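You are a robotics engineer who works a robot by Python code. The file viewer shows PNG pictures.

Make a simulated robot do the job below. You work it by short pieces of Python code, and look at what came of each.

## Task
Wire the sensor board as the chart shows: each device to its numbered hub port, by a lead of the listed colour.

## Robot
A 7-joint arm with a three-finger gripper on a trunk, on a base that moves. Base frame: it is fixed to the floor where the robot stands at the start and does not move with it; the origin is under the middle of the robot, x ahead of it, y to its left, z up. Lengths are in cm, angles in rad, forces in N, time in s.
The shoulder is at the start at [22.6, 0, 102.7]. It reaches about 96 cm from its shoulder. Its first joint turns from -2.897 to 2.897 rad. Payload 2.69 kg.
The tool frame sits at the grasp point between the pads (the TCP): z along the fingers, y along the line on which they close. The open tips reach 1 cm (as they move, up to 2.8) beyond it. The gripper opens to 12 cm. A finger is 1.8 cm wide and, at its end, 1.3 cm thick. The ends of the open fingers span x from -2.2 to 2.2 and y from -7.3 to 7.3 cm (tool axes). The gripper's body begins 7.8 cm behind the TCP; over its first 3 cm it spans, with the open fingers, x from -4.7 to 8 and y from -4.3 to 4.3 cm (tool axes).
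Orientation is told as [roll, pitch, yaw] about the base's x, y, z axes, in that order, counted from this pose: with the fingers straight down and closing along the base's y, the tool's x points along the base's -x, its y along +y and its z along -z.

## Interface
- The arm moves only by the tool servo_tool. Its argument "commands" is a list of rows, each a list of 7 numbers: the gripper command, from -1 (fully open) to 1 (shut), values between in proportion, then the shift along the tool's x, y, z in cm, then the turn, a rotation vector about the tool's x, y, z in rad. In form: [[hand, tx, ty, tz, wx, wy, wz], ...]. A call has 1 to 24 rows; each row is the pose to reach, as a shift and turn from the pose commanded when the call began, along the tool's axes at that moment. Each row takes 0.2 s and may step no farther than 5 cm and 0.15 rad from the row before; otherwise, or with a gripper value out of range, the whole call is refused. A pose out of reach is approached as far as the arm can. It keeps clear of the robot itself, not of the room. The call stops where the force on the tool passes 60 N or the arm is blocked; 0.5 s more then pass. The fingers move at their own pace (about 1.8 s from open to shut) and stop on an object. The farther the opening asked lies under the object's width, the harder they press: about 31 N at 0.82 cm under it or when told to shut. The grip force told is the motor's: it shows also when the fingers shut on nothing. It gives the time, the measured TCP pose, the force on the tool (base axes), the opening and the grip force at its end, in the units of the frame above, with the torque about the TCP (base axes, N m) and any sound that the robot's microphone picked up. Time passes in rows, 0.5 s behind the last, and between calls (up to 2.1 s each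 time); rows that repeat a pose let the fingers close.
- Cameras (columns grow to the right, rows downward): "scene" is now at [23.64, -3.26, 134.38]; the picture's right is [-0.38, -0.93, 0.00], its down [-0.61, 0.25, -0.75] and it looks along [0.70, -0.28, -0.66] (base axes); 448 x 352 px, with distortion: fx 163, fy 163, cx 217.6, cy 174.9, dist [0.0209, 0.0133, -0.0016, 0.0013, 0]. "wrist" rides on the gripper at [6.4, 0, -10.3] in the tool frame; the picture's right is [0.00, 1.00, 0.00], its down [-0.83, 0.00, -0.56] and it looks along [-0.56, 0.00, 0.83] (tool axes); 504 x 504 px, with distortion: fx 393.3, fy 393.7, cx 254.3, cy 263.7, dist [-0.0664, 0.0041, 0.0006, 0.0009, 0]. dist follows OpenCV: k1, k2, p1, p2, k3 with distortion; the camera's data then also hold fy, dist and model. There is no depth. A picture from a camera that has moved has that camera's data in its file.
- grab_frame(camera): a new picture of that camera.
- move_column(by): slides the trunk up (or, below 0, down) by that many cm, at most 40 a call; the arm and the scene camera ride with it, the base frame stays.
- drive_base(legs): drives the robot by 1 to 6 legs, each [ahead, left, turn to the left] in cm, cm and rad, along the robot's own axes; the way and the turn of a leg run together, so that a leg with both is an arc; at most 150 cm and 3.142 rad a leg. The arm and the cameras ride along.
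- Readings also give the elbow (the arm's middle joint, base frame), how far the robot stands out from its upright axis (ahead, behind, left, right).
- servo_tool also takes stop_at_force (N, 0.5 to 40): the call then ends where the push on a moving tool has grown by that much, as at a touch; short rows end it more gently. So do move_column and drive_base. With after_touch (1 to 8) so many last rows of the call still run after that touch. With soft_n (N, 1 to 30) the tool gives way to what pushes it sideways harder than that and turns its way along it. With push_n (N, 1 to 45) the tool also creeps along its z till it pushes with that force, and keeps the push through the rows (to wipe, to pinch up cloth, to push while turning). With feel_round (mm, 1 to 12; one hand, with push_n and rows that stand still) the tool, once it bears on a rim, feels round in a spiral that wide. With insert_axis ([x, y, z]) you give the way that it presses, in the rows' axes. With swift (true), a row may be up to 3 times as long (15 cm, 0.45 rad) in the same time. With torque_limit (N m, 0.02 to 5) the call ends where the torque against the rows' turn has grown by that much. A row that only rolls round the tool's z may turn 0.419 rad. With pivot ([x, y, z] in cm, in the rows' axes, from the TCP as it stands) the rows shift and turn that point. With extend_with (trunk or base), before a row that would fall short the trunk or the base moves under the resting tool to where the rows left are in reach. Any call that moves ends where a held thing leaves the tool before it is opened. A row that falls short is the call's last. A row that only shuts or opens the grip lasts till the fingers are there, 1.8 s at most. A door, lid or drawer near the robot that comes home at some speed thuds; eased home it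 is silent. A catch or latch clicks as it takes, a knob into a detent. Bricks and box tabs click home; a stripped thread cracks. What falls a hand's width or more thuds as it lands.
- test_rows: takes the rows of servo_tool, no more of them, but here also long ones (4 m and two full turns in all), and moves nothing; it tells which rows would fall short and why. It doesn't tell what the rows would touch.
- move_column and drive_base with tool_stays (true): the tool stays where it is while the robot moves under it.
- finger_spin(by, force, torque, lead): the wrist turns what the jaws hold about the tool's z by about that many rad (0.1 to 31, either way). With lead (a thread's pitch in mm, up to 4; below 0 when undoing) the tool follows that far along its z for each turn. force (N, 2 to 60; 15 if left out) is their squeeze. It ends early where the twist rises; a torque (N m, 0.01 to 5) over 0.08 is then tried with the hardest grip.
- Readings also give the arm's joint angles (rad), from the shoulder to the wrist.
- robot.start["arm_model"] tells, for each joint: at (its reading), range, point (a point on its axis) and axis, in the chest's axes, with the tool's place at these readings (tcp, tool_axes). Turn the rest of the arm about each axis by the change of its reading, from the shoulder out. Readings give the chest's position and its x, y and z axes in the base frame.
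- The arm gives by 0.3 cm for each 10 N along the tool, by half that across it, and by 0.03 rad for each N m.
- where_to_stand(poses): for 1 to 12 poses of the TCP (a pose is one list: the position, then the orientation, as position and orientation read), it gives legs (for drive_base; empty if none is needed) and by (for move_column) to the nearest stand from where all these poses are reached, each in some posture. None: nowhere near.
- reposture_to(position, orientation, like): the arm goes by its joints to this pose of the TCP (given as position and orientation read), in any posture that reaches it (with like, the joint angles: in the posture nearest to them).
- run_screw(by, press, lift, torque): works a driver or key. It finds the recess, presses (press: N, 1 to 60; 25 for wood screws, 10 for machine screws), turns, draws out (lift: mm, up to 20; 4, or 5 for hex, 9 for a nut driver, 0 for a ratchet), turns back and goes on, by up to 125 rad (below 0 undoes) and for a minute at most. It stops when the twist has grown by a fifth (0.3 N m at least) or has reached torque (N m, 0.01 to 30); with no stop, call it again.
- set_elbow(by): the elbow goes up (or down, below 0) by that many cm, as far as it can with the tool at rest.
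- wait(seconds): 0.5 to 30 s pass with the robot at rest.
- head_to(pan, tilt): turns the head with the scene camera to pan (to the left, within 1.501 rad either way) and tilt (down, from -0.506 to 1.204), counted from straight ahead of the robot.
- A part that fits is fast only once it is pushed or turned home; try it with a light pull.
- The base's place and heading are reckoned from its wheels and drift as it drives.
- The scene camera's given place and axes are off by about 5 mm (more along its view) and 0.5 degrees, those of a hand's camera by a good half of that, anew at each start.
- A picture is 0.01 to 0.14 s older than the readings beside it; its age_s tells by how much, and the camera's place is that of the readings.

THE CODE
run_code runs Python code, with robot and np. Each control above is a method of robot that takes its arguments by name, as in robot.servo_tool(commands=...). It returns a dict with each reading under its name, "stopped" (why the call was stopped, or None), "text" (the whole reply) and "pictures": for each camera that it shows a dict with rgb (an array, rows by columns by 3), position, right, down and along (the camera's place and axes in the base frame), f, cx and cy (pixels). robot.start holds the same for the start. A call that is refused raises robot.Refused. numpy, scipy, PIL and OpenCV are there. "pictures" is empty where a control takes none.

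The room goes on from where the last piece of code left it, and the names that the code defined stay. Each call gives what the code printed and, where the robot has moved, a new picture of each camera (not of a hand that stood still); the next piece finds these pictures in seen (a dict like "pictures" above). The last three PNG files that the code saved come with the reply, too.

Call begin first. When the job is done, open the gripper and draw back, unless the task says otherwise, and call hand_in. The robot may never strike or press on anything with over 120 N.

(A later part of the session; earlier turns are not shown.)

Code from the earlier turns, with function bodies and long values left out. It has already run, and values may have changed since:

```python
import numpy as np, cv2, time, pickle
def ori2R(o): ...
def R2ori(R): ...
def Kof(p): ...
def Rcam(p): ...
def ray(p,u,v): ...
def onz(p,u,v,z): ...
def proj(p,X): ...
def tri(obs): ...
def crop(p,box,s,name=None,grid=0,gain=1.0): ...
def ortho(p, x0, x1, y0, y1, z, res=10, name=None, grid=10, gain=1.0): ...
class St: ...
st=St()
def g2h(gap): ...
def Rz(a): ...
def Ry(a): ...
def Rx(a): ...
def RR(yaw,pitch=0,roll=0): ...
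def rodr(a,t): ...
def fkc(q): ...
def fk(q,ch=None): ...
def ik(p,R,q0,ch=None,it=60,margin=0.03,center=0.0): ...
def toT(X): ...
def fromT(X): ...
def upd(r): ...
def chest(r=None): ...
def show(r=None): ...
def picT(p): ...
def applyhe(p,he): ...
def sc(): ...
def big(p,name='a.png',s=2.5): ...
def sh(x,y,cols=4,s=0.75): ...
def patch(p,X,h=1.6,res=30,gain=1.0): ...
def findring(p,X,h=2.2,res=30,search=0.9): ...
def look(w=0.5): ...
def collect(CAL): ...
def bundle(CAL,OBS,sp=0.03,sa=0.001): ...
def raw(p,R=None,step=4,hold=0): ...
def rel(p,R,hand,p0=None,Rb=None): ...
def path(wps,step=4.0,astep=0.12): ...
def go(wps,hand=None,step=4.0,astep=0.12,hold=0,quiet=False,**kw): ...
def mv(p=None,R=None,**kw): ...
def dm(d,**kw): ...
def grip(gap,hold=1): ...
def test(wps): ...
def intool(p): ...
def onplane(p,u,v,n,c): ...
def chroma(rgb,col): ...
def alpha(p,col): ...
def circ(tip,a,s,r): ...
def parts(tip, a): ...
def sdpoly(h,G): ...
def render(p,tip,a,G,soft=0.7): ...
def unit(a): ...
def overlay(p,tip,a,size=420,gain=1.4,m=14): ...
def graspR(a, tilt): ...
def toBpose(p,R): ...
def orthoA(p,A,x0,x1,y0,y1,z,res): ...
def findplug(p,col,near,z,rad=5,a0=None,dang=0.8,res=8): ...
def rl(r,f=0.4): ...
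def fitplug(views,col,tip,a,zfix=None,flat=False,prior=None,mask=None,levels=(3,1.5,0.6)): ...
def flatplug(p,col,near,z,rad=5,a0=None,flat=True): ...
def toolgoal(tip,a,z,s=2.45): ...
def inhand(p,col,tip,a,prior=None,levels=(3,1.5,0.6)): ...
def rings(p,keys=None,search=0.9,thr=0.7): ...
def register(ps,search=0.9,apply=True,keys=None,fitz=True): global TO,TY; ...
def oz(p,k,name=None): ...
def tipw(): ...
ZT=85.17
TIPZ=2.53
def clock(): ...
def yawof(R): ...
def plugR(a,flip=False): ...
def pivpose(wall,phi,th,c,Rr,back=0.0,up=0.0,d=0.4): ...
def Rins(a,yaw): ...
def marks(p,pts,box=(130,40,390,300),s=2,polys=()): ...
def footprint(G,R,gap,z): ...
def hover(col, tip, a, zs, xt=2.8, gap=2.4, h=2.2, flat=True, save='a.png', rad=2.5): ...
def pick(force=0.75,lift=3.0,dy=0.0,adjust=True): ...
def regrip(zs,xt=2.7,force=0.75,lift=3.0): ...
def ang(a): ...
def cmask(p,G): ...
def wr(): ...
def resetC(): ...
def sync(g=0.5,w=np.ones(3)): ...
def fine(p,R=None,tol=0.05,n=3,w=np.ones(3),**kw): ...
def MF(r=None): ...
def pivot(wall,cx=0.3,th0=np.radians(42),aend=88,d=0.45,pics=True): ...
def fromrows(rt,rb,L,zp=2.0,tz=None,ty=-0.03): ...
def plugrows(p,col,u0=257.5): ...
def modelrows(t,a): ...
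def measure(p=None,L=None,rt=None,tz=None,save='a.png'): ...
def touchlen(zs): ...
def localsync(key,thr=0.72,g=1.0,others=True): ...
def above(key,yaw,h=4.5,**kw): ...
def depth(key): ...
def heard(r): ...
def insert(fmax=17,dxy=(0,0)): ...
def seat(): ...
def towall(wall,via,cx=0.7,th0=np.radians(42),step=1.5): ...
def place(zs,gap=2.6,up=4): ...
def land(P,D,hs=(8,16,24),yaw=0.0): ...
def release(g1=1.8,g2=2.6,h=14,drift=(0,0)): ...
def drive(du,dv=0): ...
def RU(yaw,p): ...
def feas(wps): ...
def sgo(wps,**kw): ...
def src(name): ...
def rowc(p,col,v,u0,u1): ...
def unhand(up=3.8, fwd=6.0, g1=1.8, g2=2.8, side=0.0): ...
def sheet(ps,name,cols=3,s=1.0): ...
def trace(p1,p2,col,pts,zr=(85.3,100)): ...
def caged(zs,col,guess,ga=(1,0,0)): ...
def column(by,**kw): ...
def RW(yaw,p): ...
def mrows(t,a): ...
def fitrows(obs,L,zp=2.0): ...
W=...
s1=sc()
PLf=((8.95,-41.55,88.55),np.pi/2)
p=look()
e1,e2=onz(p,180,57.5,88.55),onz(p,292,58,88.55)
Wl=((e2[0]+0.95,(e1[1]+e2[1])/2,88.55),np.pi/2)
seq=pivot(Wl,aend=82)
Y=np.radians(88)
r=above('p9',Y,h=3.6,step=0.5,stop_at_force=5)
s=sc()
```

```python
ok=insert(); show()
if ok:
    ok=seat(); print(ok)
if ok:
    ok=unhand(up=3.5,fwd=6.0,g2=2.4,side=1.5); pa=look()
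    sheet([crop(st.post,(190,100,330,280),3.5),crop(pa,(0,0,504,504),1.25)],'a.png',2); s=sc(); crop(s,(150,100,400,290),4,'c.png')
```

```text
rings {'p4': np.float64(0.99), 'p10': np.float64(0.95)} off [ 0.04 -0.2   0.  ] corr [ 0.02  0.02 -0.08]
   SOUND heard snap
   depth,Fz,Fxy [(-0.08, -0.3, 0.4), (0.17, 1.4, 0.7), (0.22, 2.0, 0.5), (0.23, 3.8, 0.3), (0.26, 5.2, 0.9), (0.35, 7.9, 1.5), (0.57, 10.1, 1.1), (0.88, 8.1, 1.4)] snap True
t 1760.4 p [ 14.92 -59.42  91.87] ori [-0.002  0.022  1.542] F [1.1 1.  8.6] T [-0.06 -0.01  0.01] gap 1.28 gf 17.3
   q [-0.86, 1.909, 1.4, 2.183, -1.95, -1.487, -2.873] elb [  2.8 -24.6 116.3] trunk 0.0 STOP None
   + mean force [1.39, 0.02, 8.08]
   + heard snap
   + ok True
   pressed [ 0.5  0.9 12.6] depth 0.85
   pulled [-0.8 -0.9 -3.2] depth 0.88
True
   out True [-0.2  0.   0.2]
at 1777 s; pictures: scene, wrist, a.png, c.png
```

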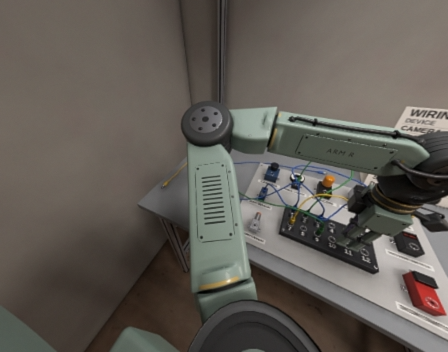

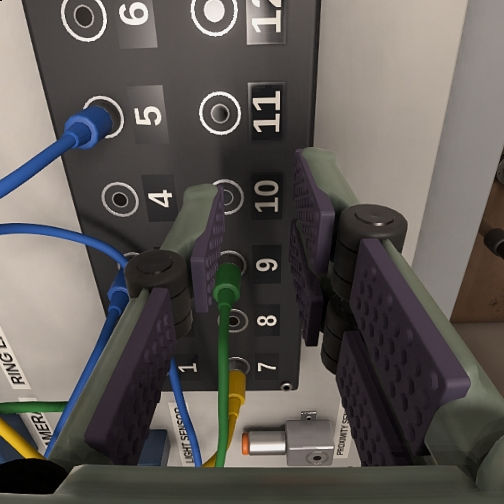

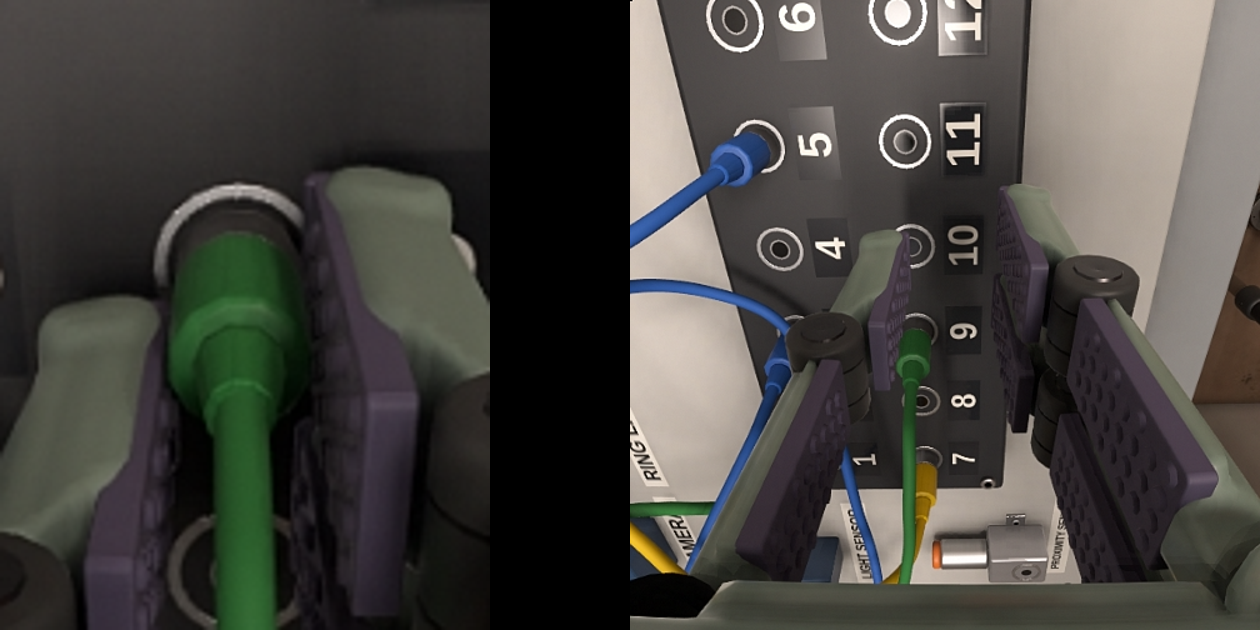

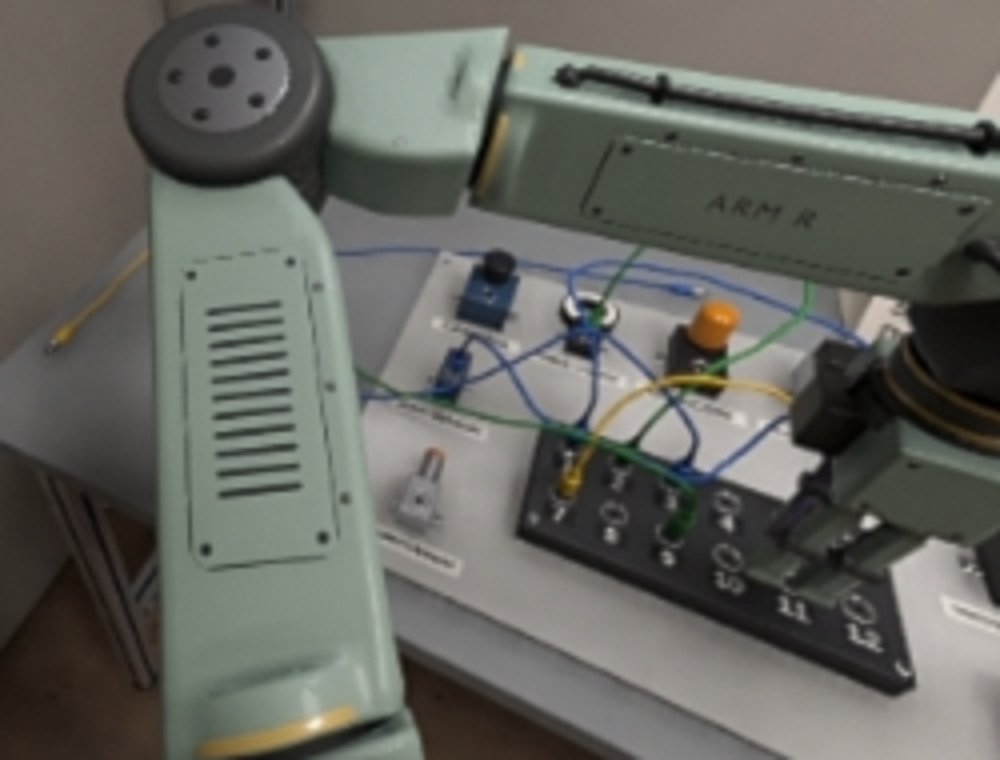

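```python
r=go([(st.Cp+[-3,0,11],RR(Y,0))],step=0.4,stop_at_force=5,hold=1); print(r['ok'])
if r['ok']:
    r=sgo([(np.array([10,-45,109.]),RW(0,0.15))],step=2,hand=g2h(4)); pa=look()
    r=sgo([(np.array([22,-27,102.]),RW(-100,0))],step=2,hold=1); show()
p=look(); s=sc(); sheet([pa,p],'a.png',2,1.3); crop(s,(150,100,350,270),5,'b.png')
```

```text
True
t 1790.7 p [ 21.72 -27.02 102.03] ori [-0.003  0.006 -1.743] F [-0.2  0.5  1.2] T [ 0.02 -0.01 -0.03] gap 3.99 gf 0.0
   q [-1.347, 1.871, 1.264, 1.7, -1.916, -1.827, 1.311] elb [-10.8 -15.9 115.2] trunk 0.0 STOP None
   + ok True
at 1791 s; pictures: scene, wrist, a.png, b.png
```

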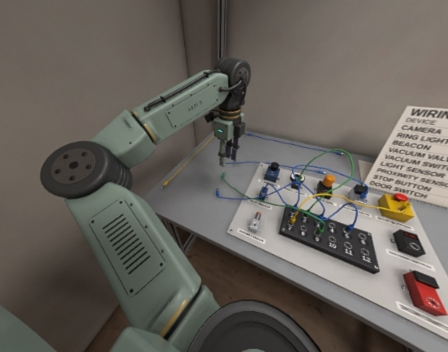

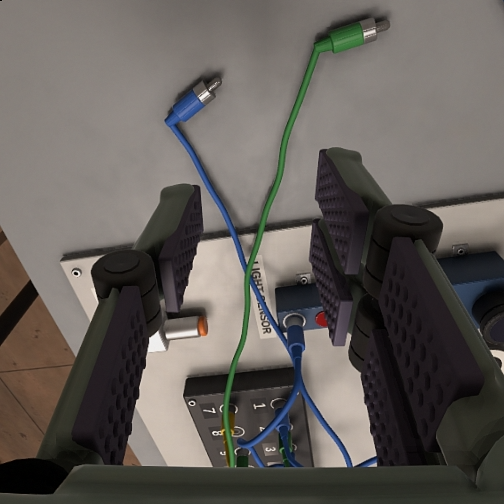

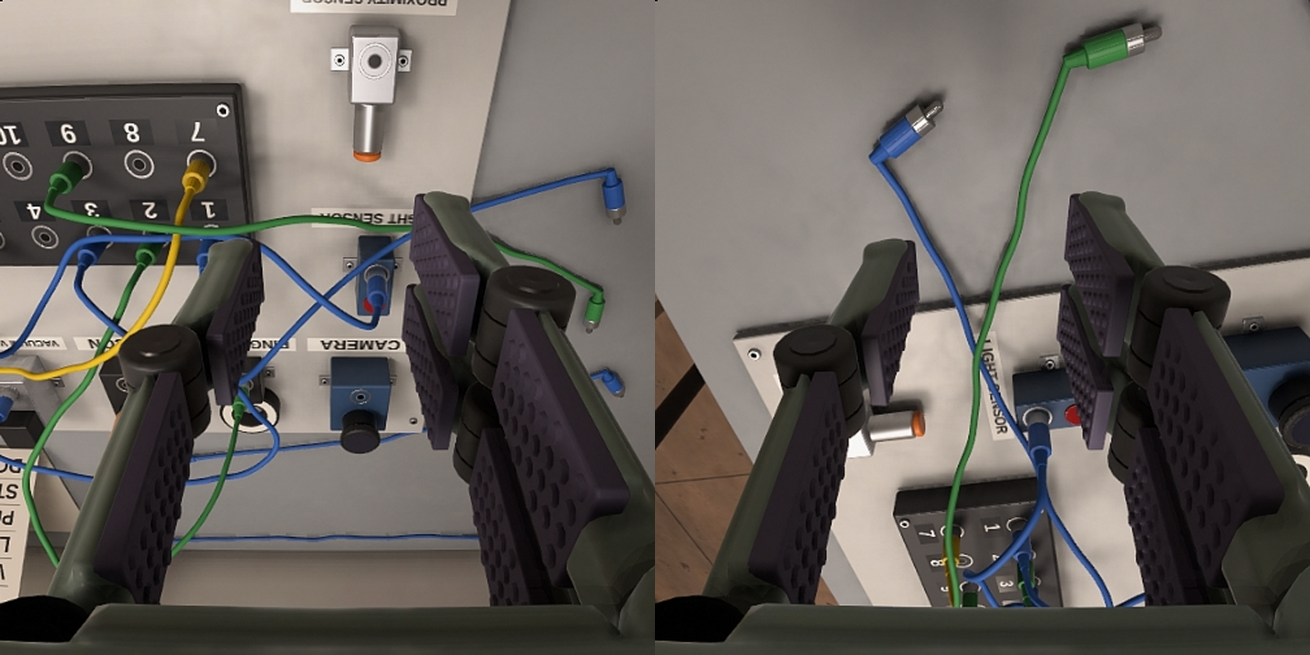

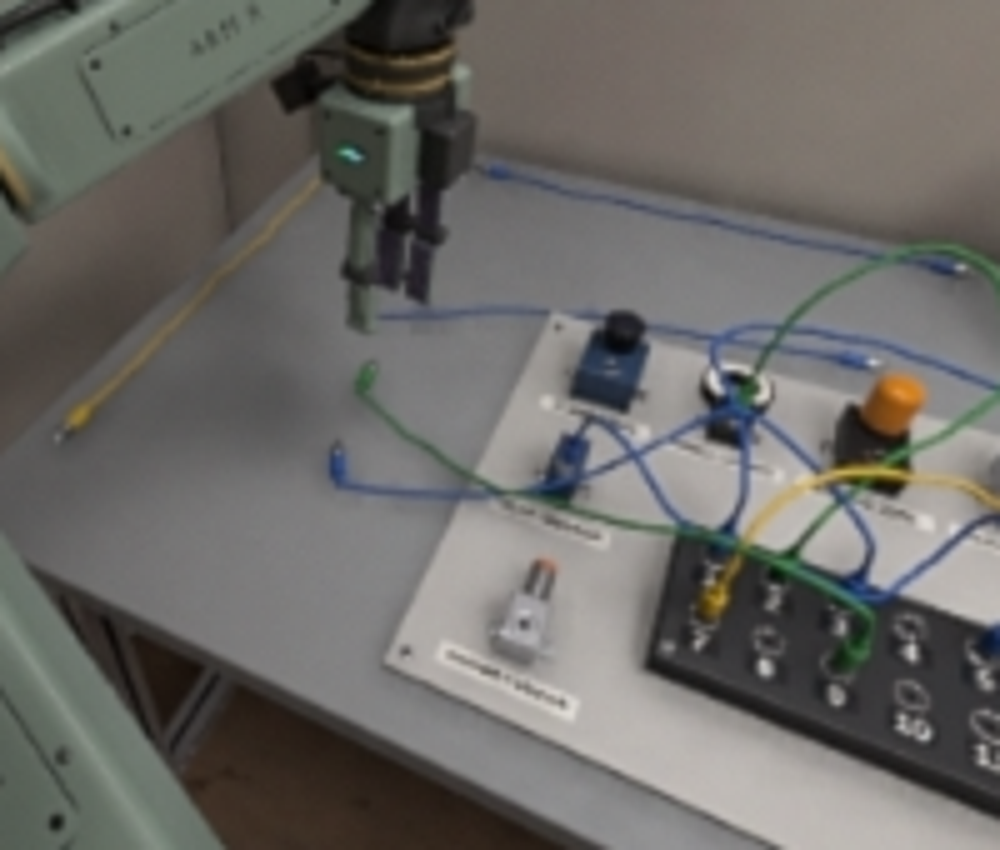

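```python
c0=onz(p,347,37,85.8); print(c0.round(2))
tip,a,e,s_=flatplug(p,'g',c0[:2],85.8,rad=3,a0=[1,0.1]); print(tip.round(2),a.round(3),e,s_)
r=sgo([(np.array([c0[0],c0[1],97.]),RW(-160,0))],step=2,hand=g2h(3))
h=hover('g',tip,a,ZT,xt=3.05,gap=2.2); show()
def skew(deg):
    col,tip,a,zs,xt,gap=st.plug; c=tip-a*2.3; a2=Rz(np.radians(deg))@unit([a[0],a[1],0]); st.plug=(col,c+a2*2.3,a2,zs,xt,gap)
    G=st.plug[1]-a2*xt; G[2]=zs+TIPZ; marks(look(),[],polys=footprint(G,plugR(a2),gap,zs)).save('b.png')
skew(12)
```

```text
[ 28.11 -23.25  85.8 ]
[ 30.63 -22.85  85.8 ] [0.987 0.162 0.001] 0.08311089178420167 0.7458011235032126
   plug [ 30.58 -22.8   85.8 ] [0.988 0.153 0.004] e 0.105 s 0.72
t 1795.4 p [ 27.82 -23.39  90.12] ori [-0.004 -0.003 -2.979] F [-0.1 -0.4 -1.2] T [ 0.   -0.01 -0.01] gap 3.02 gf 0.0
   q [-1.251, 1.686, 1.429, 1.574, -1.686, -1.716, 2.648] elb [ -7.1 -15.1 108.2] trunk 0.0 STOP None
   + mean force [0.03, -0.24, 0.44]
at 1796 s; pictures: scene, wrist, a.png, b.png
```

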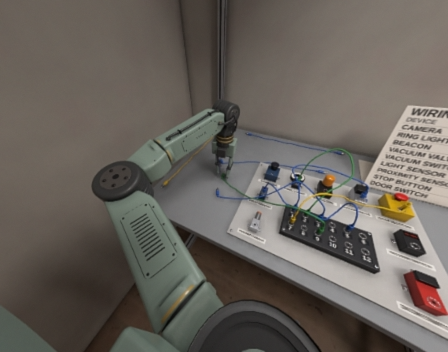

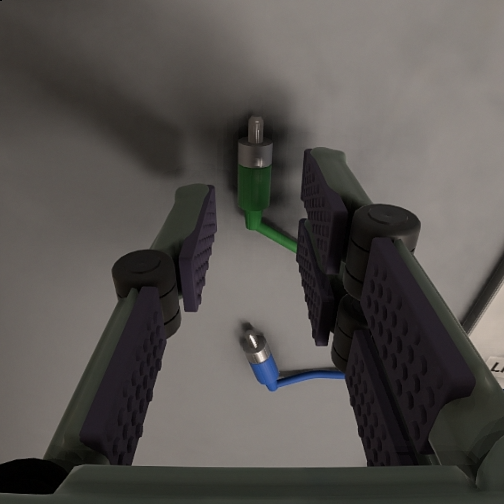

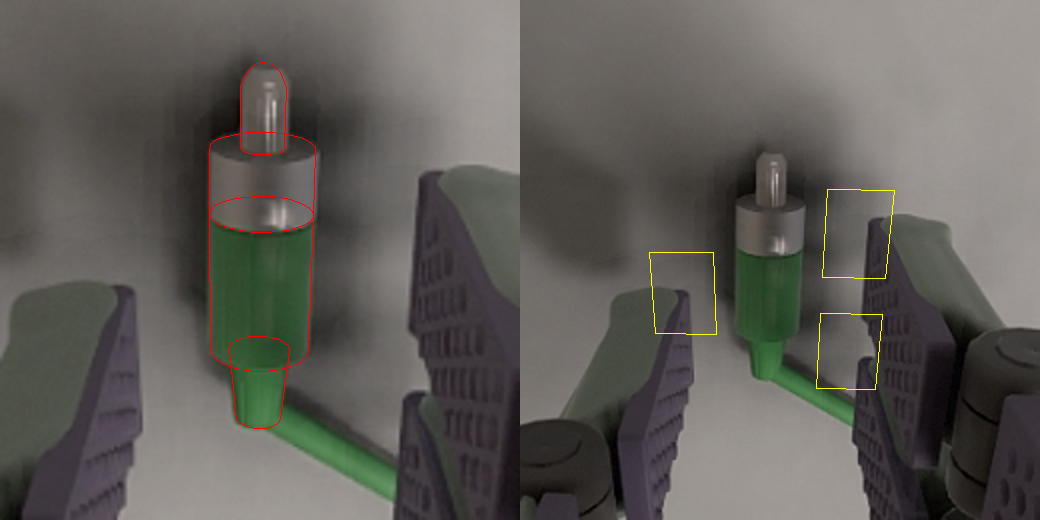

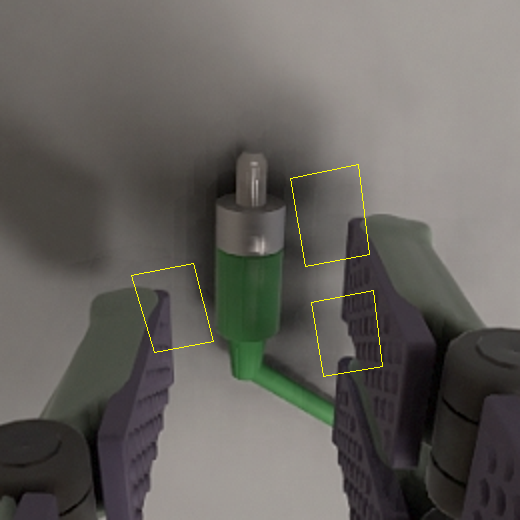

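```python
t,aa=pick(dy=0.1); overlay(intool(st.pic),t,aa,450).save('a.png')
if 2.85<t[0]<3.3 and t[2]<2.2:
    W=[(np.array([20,-21,95.]),RW(-115,0)),(np.array([9,-22,95.]),RW(-85,0))]
    r=sgo(W,step=0.5,astep=0.05,stop_at_force=4.5,hold=1); s1=sc()
    if r['ok']:
        W=[(np.array([6,-30,95.]),RR(np.radians(-80),-0.2)),(np.array([7,-38,96.]),RR(np.radians(-82),-0.55))]
        r=sgo(W,step=0.5,astep=0.05,stop_at_force=5,hold=1)
    show(); s=sc(); sheet([crop(x,(160,110,360,290),4) for x in (s1,s)],'b.png',2)
```

```text
touch: tips over surface 0.28 stopped True
   caged [3.02 0.24 2.2 ] [0.99 0.13 0.01] 0.156
   gap 1.26 gf 16.5
   in hand [ 3.07 -0.23  2.17] [ 1.   -0.08 -0.02] 0.101 gap 1.26
t 1823.1 p [  6.7  -37.88  95.77] ori [-0.004 -0.551 -1.433] F [ 0.4 -0.5 -0.2] T [0.03 0.02 0.  ] gap 1.26 gf 17.3
   q [-1.799, 1.573, 1.201, 2.267, -2.255, -1.513, 0.89] elb [-26.9 -12.5 105.1] trunk 0.1 STOP None
   + ok True
at 1823 s; pictures: scene, wrist, a.png, b.png
```

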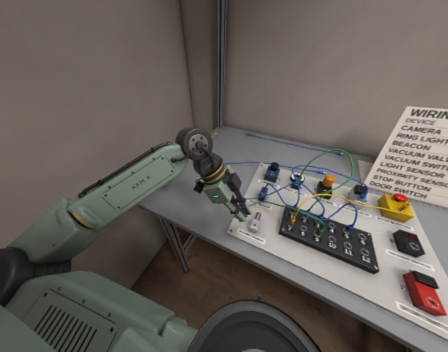

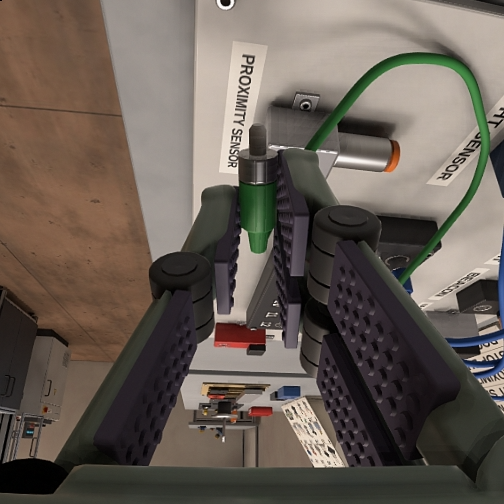

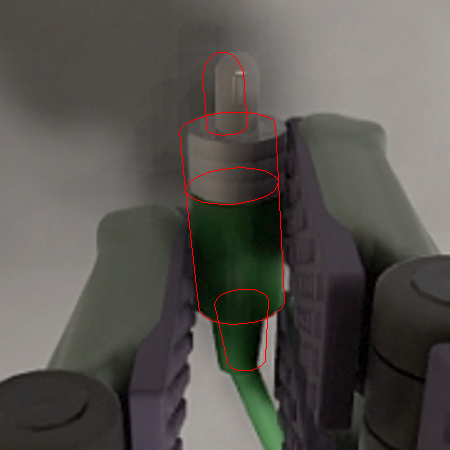

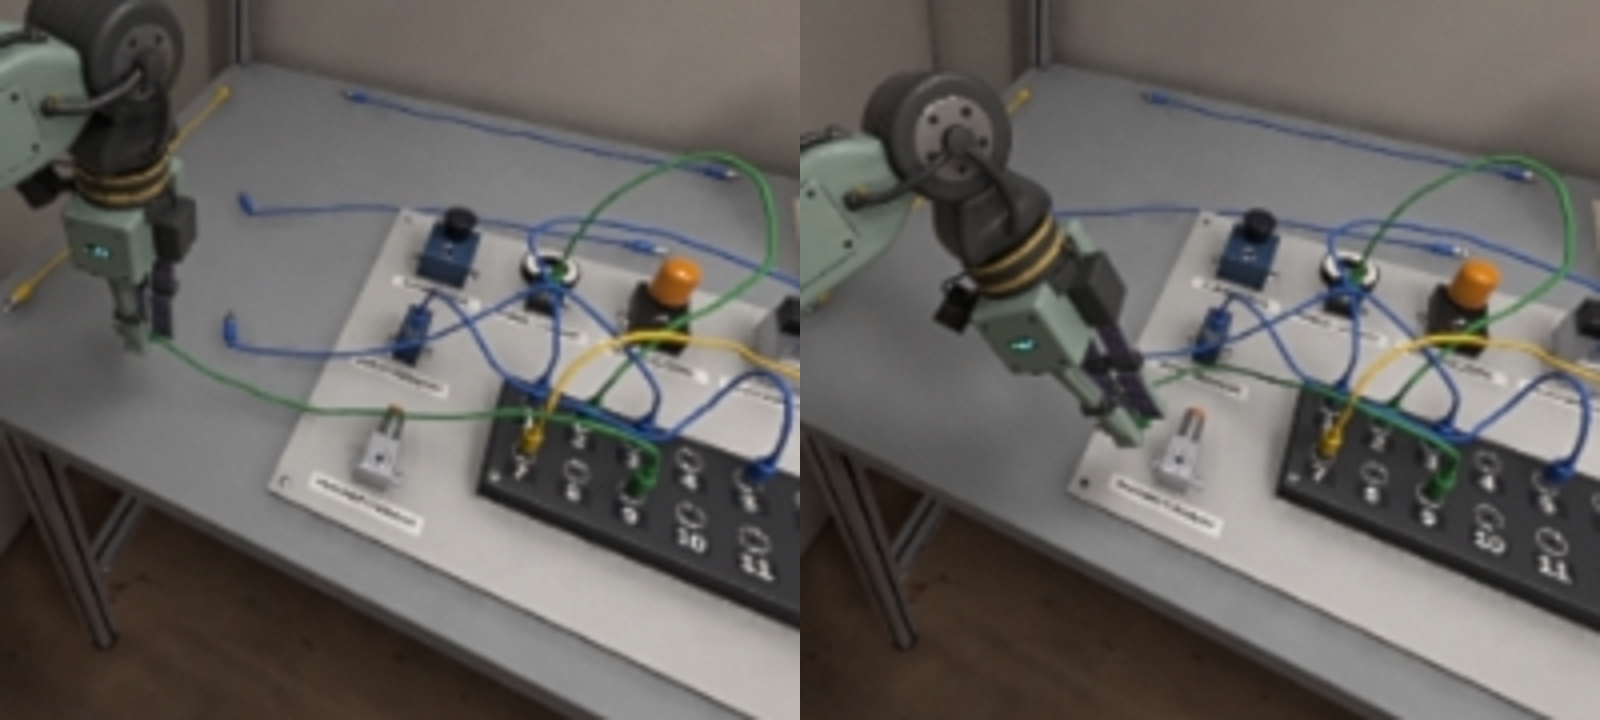

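```python
st.H=(np.array([3.12,0,2.05]),unit([1,0,-0.02]))
PRw=((8.9,-43.95,88.55),-np.pi/2)
towall(PRw,[(np.array([7,-47,96.]),RR(np.radians(-85),-0.7))]); show()
p=look(); big(p,'a.png',1.6)
```

```text
t 1826.8 p [  8.96 -45.2   93.95] ori [-0.003 -0.732 -1.568] F [ 0.   0.4 -0.2] T [-0.03  0.03 -0.04] gap 1.26 gf 16.8
   q [-1.648, 1.47, 1.29, 2.286, -2.262, -1.398, 0.908] elb [-21.  -12.1 101.4] trunk 0.1 STOP None
   + ok True
at 1827 s; pictures: scene, wrist, a.png
```

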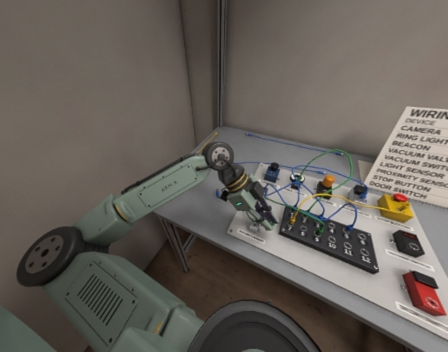

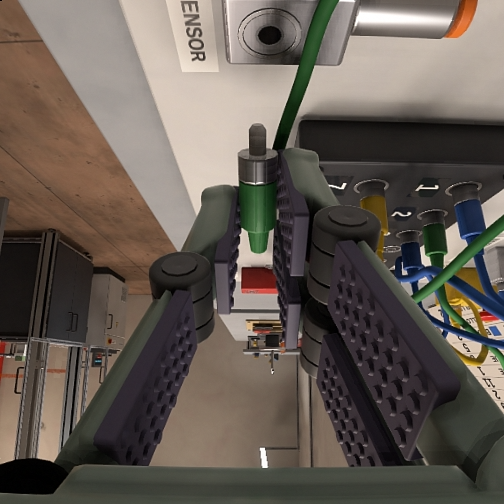

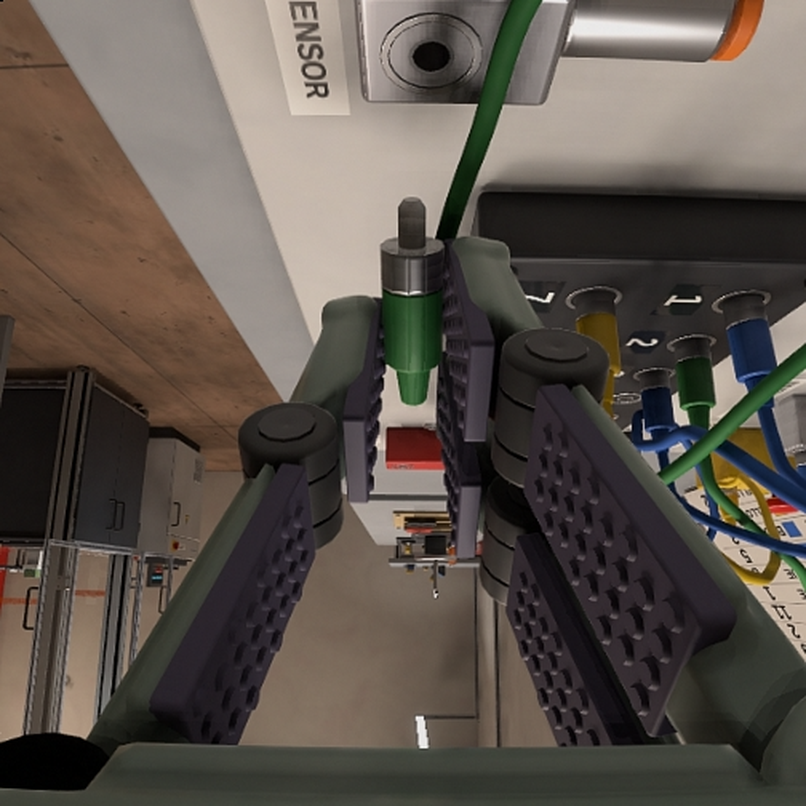

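```python
e1,e2=onz(p,229,63,88.55),onz(p,340,65,88.55); print(e1.round(2),e2.round(2))
PRw=((e1[0]+0.85,(e1[1]+e2[1])/2,88.55),-np.pi/2)
seq=pivot(PRw,aend=82); show()
if seq:
    st.L-=0.12; sheet(seq,'b.png',3,0.8); p=look(); crop(p,(232,150,286,240),9,'a.png',grid=5,gain=1.4)
```

```text
[  8.03 -43.76  88.55] [ 11.46 -43.79  88.55]
   piv 0.2 F [ -0.9 -10.6   3. ] gap 1.31
   piv 0.45 F [ 0.6 -5.9  1.5] gap 1.29
   piv 0.72 F [-1.5 -5.3 -0.8] gap 1.29
   piv 1.0 F [-0.2 -3.   0.3] gap 1.29
t 1840.1 p [  8.79 -45.16  94.66] ori [ 0.004 -0.139 -1.575] F [-1.3 -0.3 -0.7] T [-0.03 -0.01  0.02] gap 1.29 gf 17.2
   q [-1.468, 1.862, 1.22, 2.365, -2.101, -1.48, 0.63] elb [-14.9 -14.6 115.5] trunk -0.1 STOP None
   + ok True
at 1841 s; pictures: scene, wrist, b.png, a.png
```

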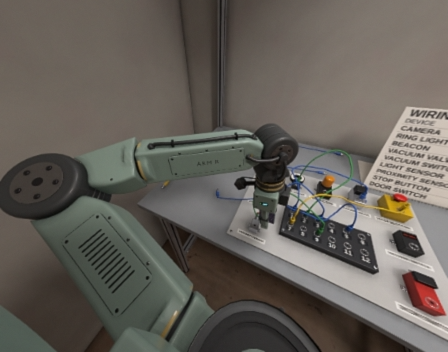

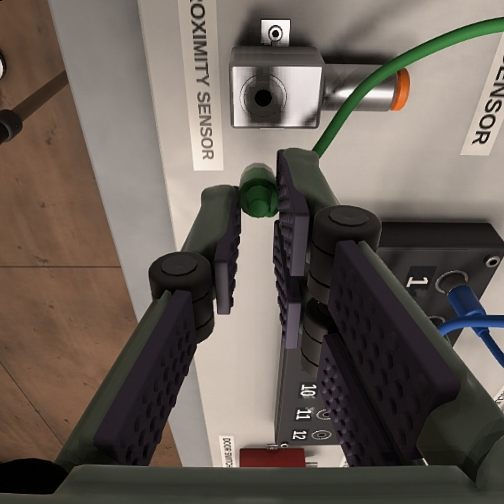

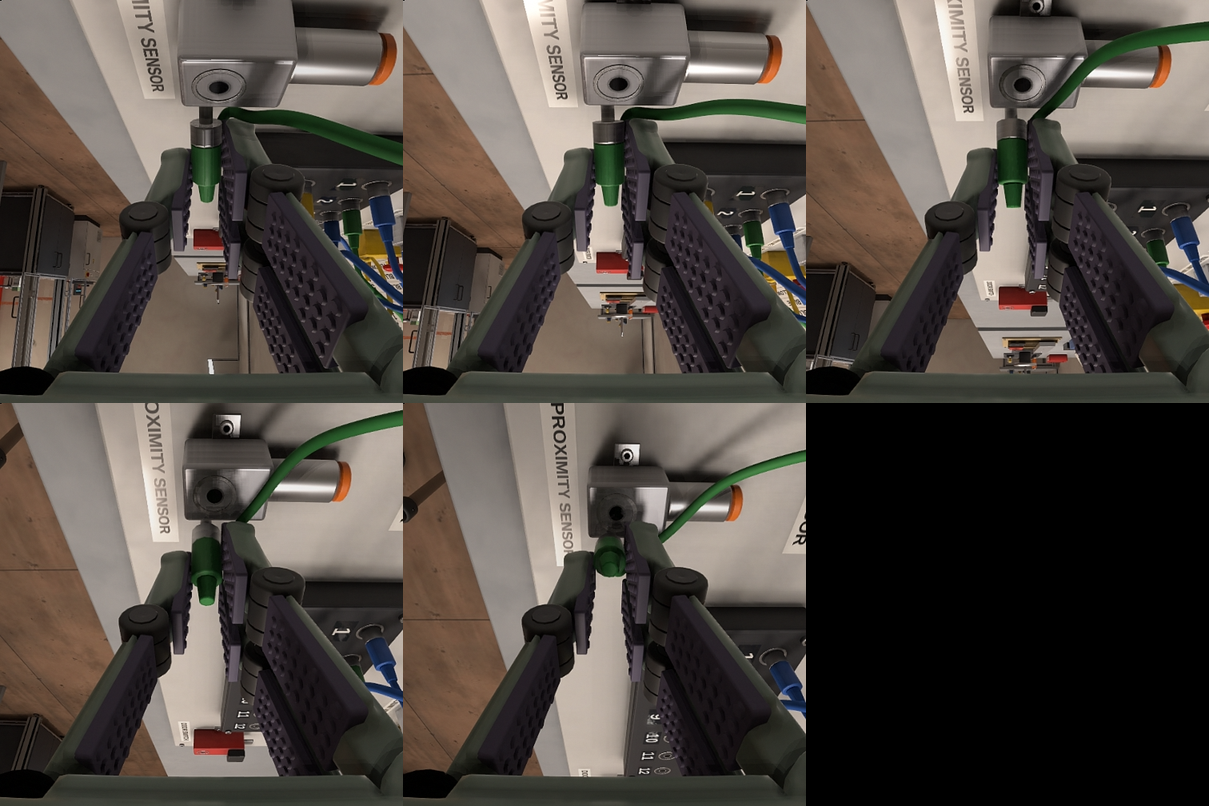

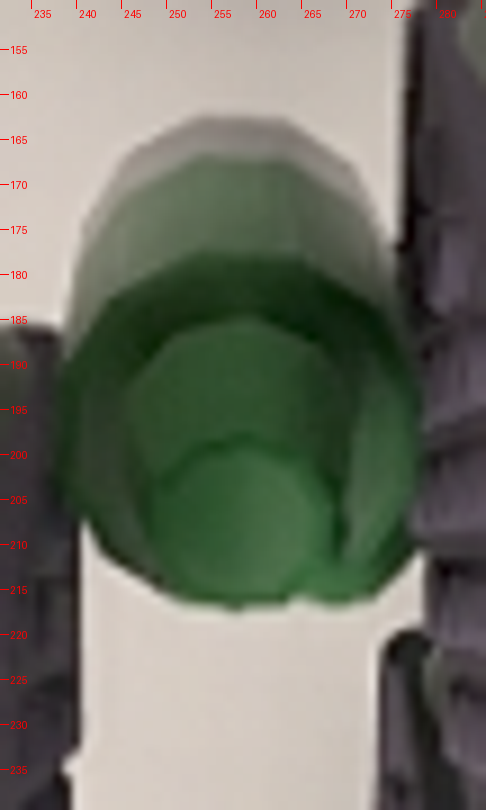

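```python
st.H=fitrows([162.3,166.7,np.nan,184.5,198.0,217],st.L)
W=[(np.array([9,-42,104.]),RW(-90,0)),(np.array([13,-40,118.]),RW(-95,0.45)),(np.array([22,-46,128.]),RW(-135,0.75)),(np.array([30,-44,122.]),RW(-170,0.55)),(np.array([33,-41,110.]),RW(-195,0.2))]
test(W)
S=[]
for w in (W[:2],W[2:3],W[3:4],W[4:5]):
    r=sgo(w,step=0.5,astep=0.05,stop_at_force=4.5,hold=1); S.append(sc())
    if not r['ok']: break
show(); p=look()
sheet([crop(x,(200,60,400,270),2.2) for x in S],'b.png',4); big(p,'a.png',1.6)
```

```text
fitrows tip [ 0.56 -0.01  4.32] ang 99.8 pivot 0.96 res [-0.  -0.4  1.1 -0.8  0.1]
every row is in reach
t 1871.1 p [ 32.99 -41.07 110.15] ori [-0.053  0.198  2.869] F [-0.5  0.2 -0.2] T [ 0.01  0.   -0.01] gap 1.29 gf 17.2
   q [-0.904, 1.868, 1.105, 1.475, -1.719, -1.883, 2.761] elb [  2.1 -23.4 115.8] trunk -0.1 STOP None
   + ok True
at 1872 s; pictures: scene, wrist, b.png, a.png
```

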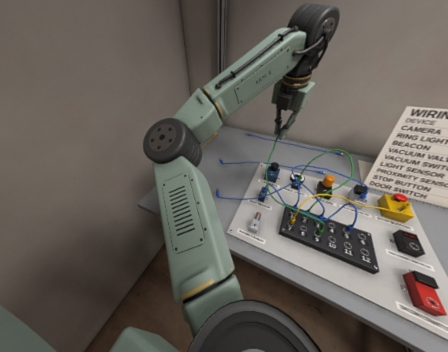

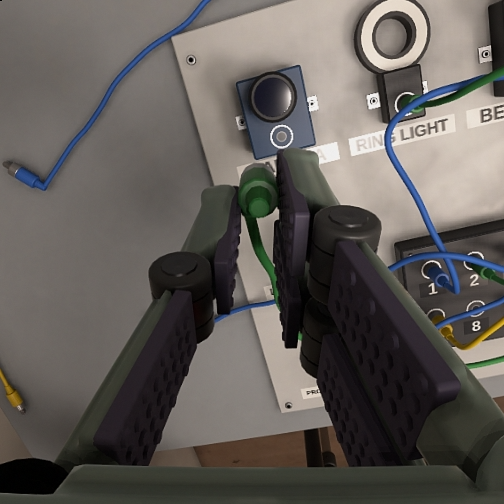

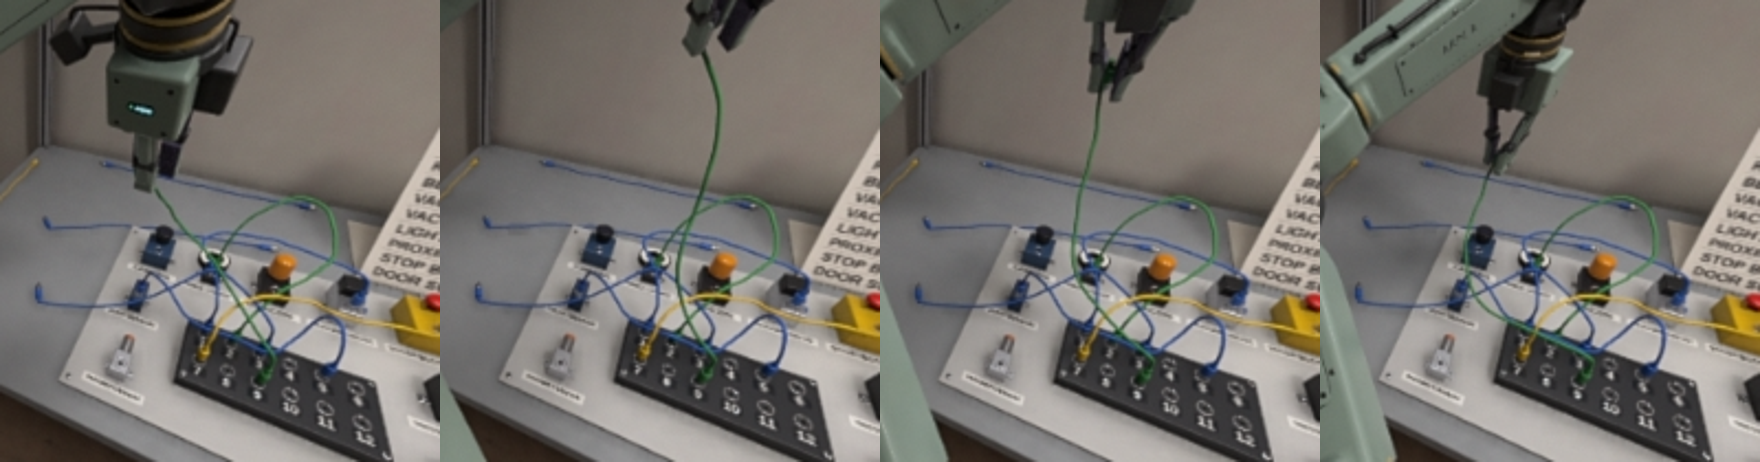

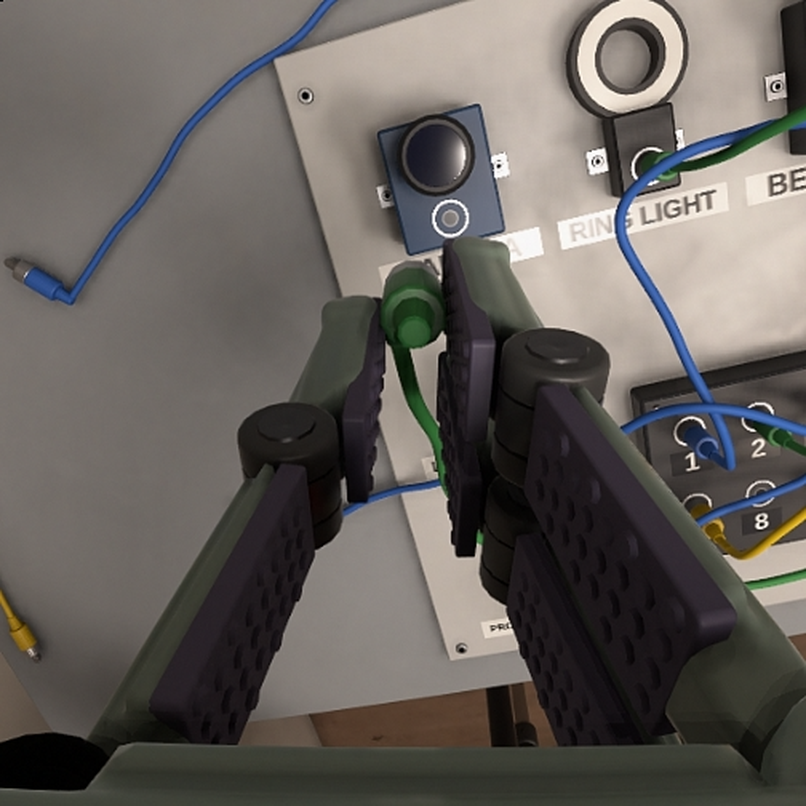

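```python
W=[(np.array([29,-47,126.]),RW(-170,0.65)),(np.array([40,-44,119.]),RW(-170,0.5)),(np.array([46,-39,108.]),RW(-175,0.3)),(np.array([48,-36,100.]),RW(-175,0.25))]
test(W)
S=[]
for w in (W[:1],W[1:2],W[2:3],W[3:4]):
    r=sgo(w,step=0.5,astep=0.05,stop_at_force=4,hold=2); S.append(sc()); print(MF().round(1))
    if not r['ok']: break
show(); p=look()
sheet([crop(x,(230,90,380,260),2.9) for x in S],'b.png',4); big(p,'a.png',1.6)
```

```text
every row is in reach
[-0.   0.1 -0. ]
[-0.1  0.1 -0.4]
[-0.5 -0.4 -0.7]
[-2.6 -1.5 -0.5]
t 1897.7 p [ 47.58 -36.11 100.26] ori [ 0.022  0.25  -3.057] F [-2.9 -2.   0. ] T [-0.04  0.06  0.02] gap 1.29 gf 17.2
   q [-0.66, 1.77, 1.312, 0.949, -1.511, -1.656, 2.766] elb [  8.3 -29.1 111.4] trunk -0.1 STOP None
   + mean force [-2.84, -0.97, -0.53]
   + ok True
at 1899 s; pictures: scene, wrist, b.png, a.png
```

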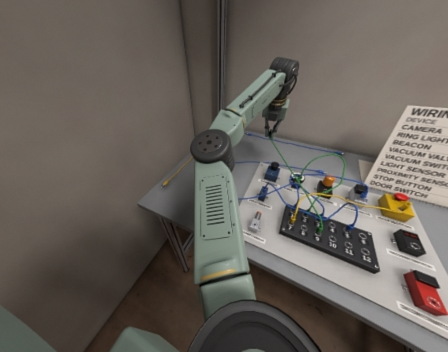

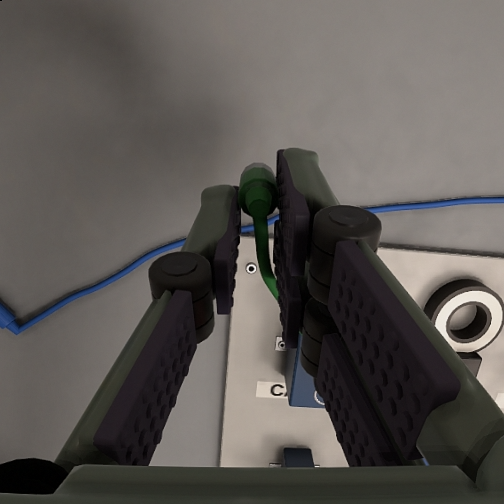

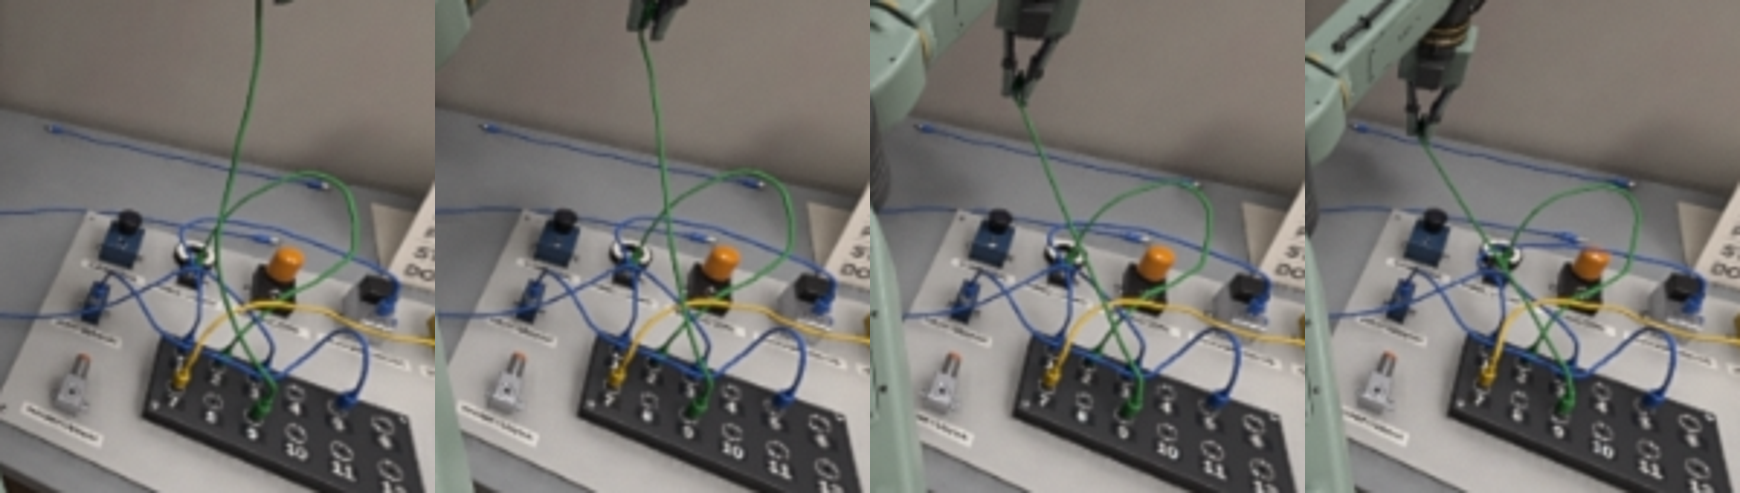

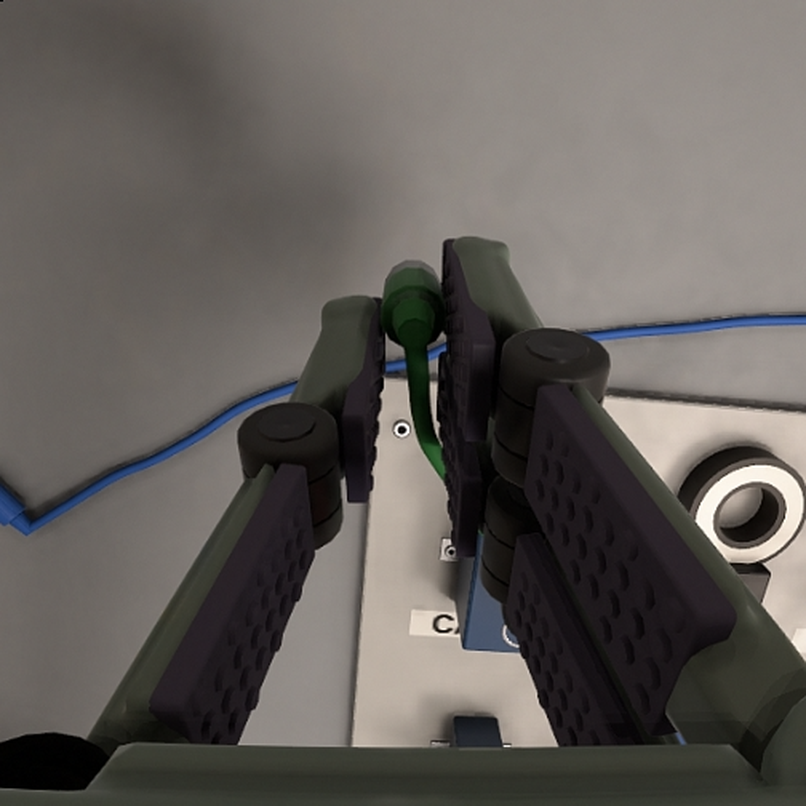

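```python
W=[(np.array([42,-38,100.]),RW(-185,0.2)),(np.array([35,-39,100.]),RW(-195,0.18)),(np.array([33,-42,99.5]),RW(-200,0.17))]
S=[]
for w in W:
    r=sgo([w],step=0.5,astep=0.05,stop_at_force=5,hold=2); S.append(sc())
    if not r['ok']: break
show(); p=look()
sheet([crop(x,(230,110,380,260),3.6) for x in S],'b.png',3); big(p,'a.png',1.6); crop(p,(232,150,286,240),9,'c.png',grid=5,gain=1.5)
```

```text
t 1907.6 p [ 32.89 -42.05  99.75] ori [-0.058  0.164  2.786] F [ 0.  -0.1 -0.1] T [-0.    0.01  0.03] gap 1.29 gf 17.7
   q [-0.946, 1.74, 1.234, 1.648, -1.655, -1.759, 2.768] elb [  2.  -21.2 110.7] trunk -0.1 STOP None
   + mean force [-0.19, 0.1, 0.09]
   + ok True
at 1908 s; pictures: scene, wrist, b.png, a.png, c.png
```

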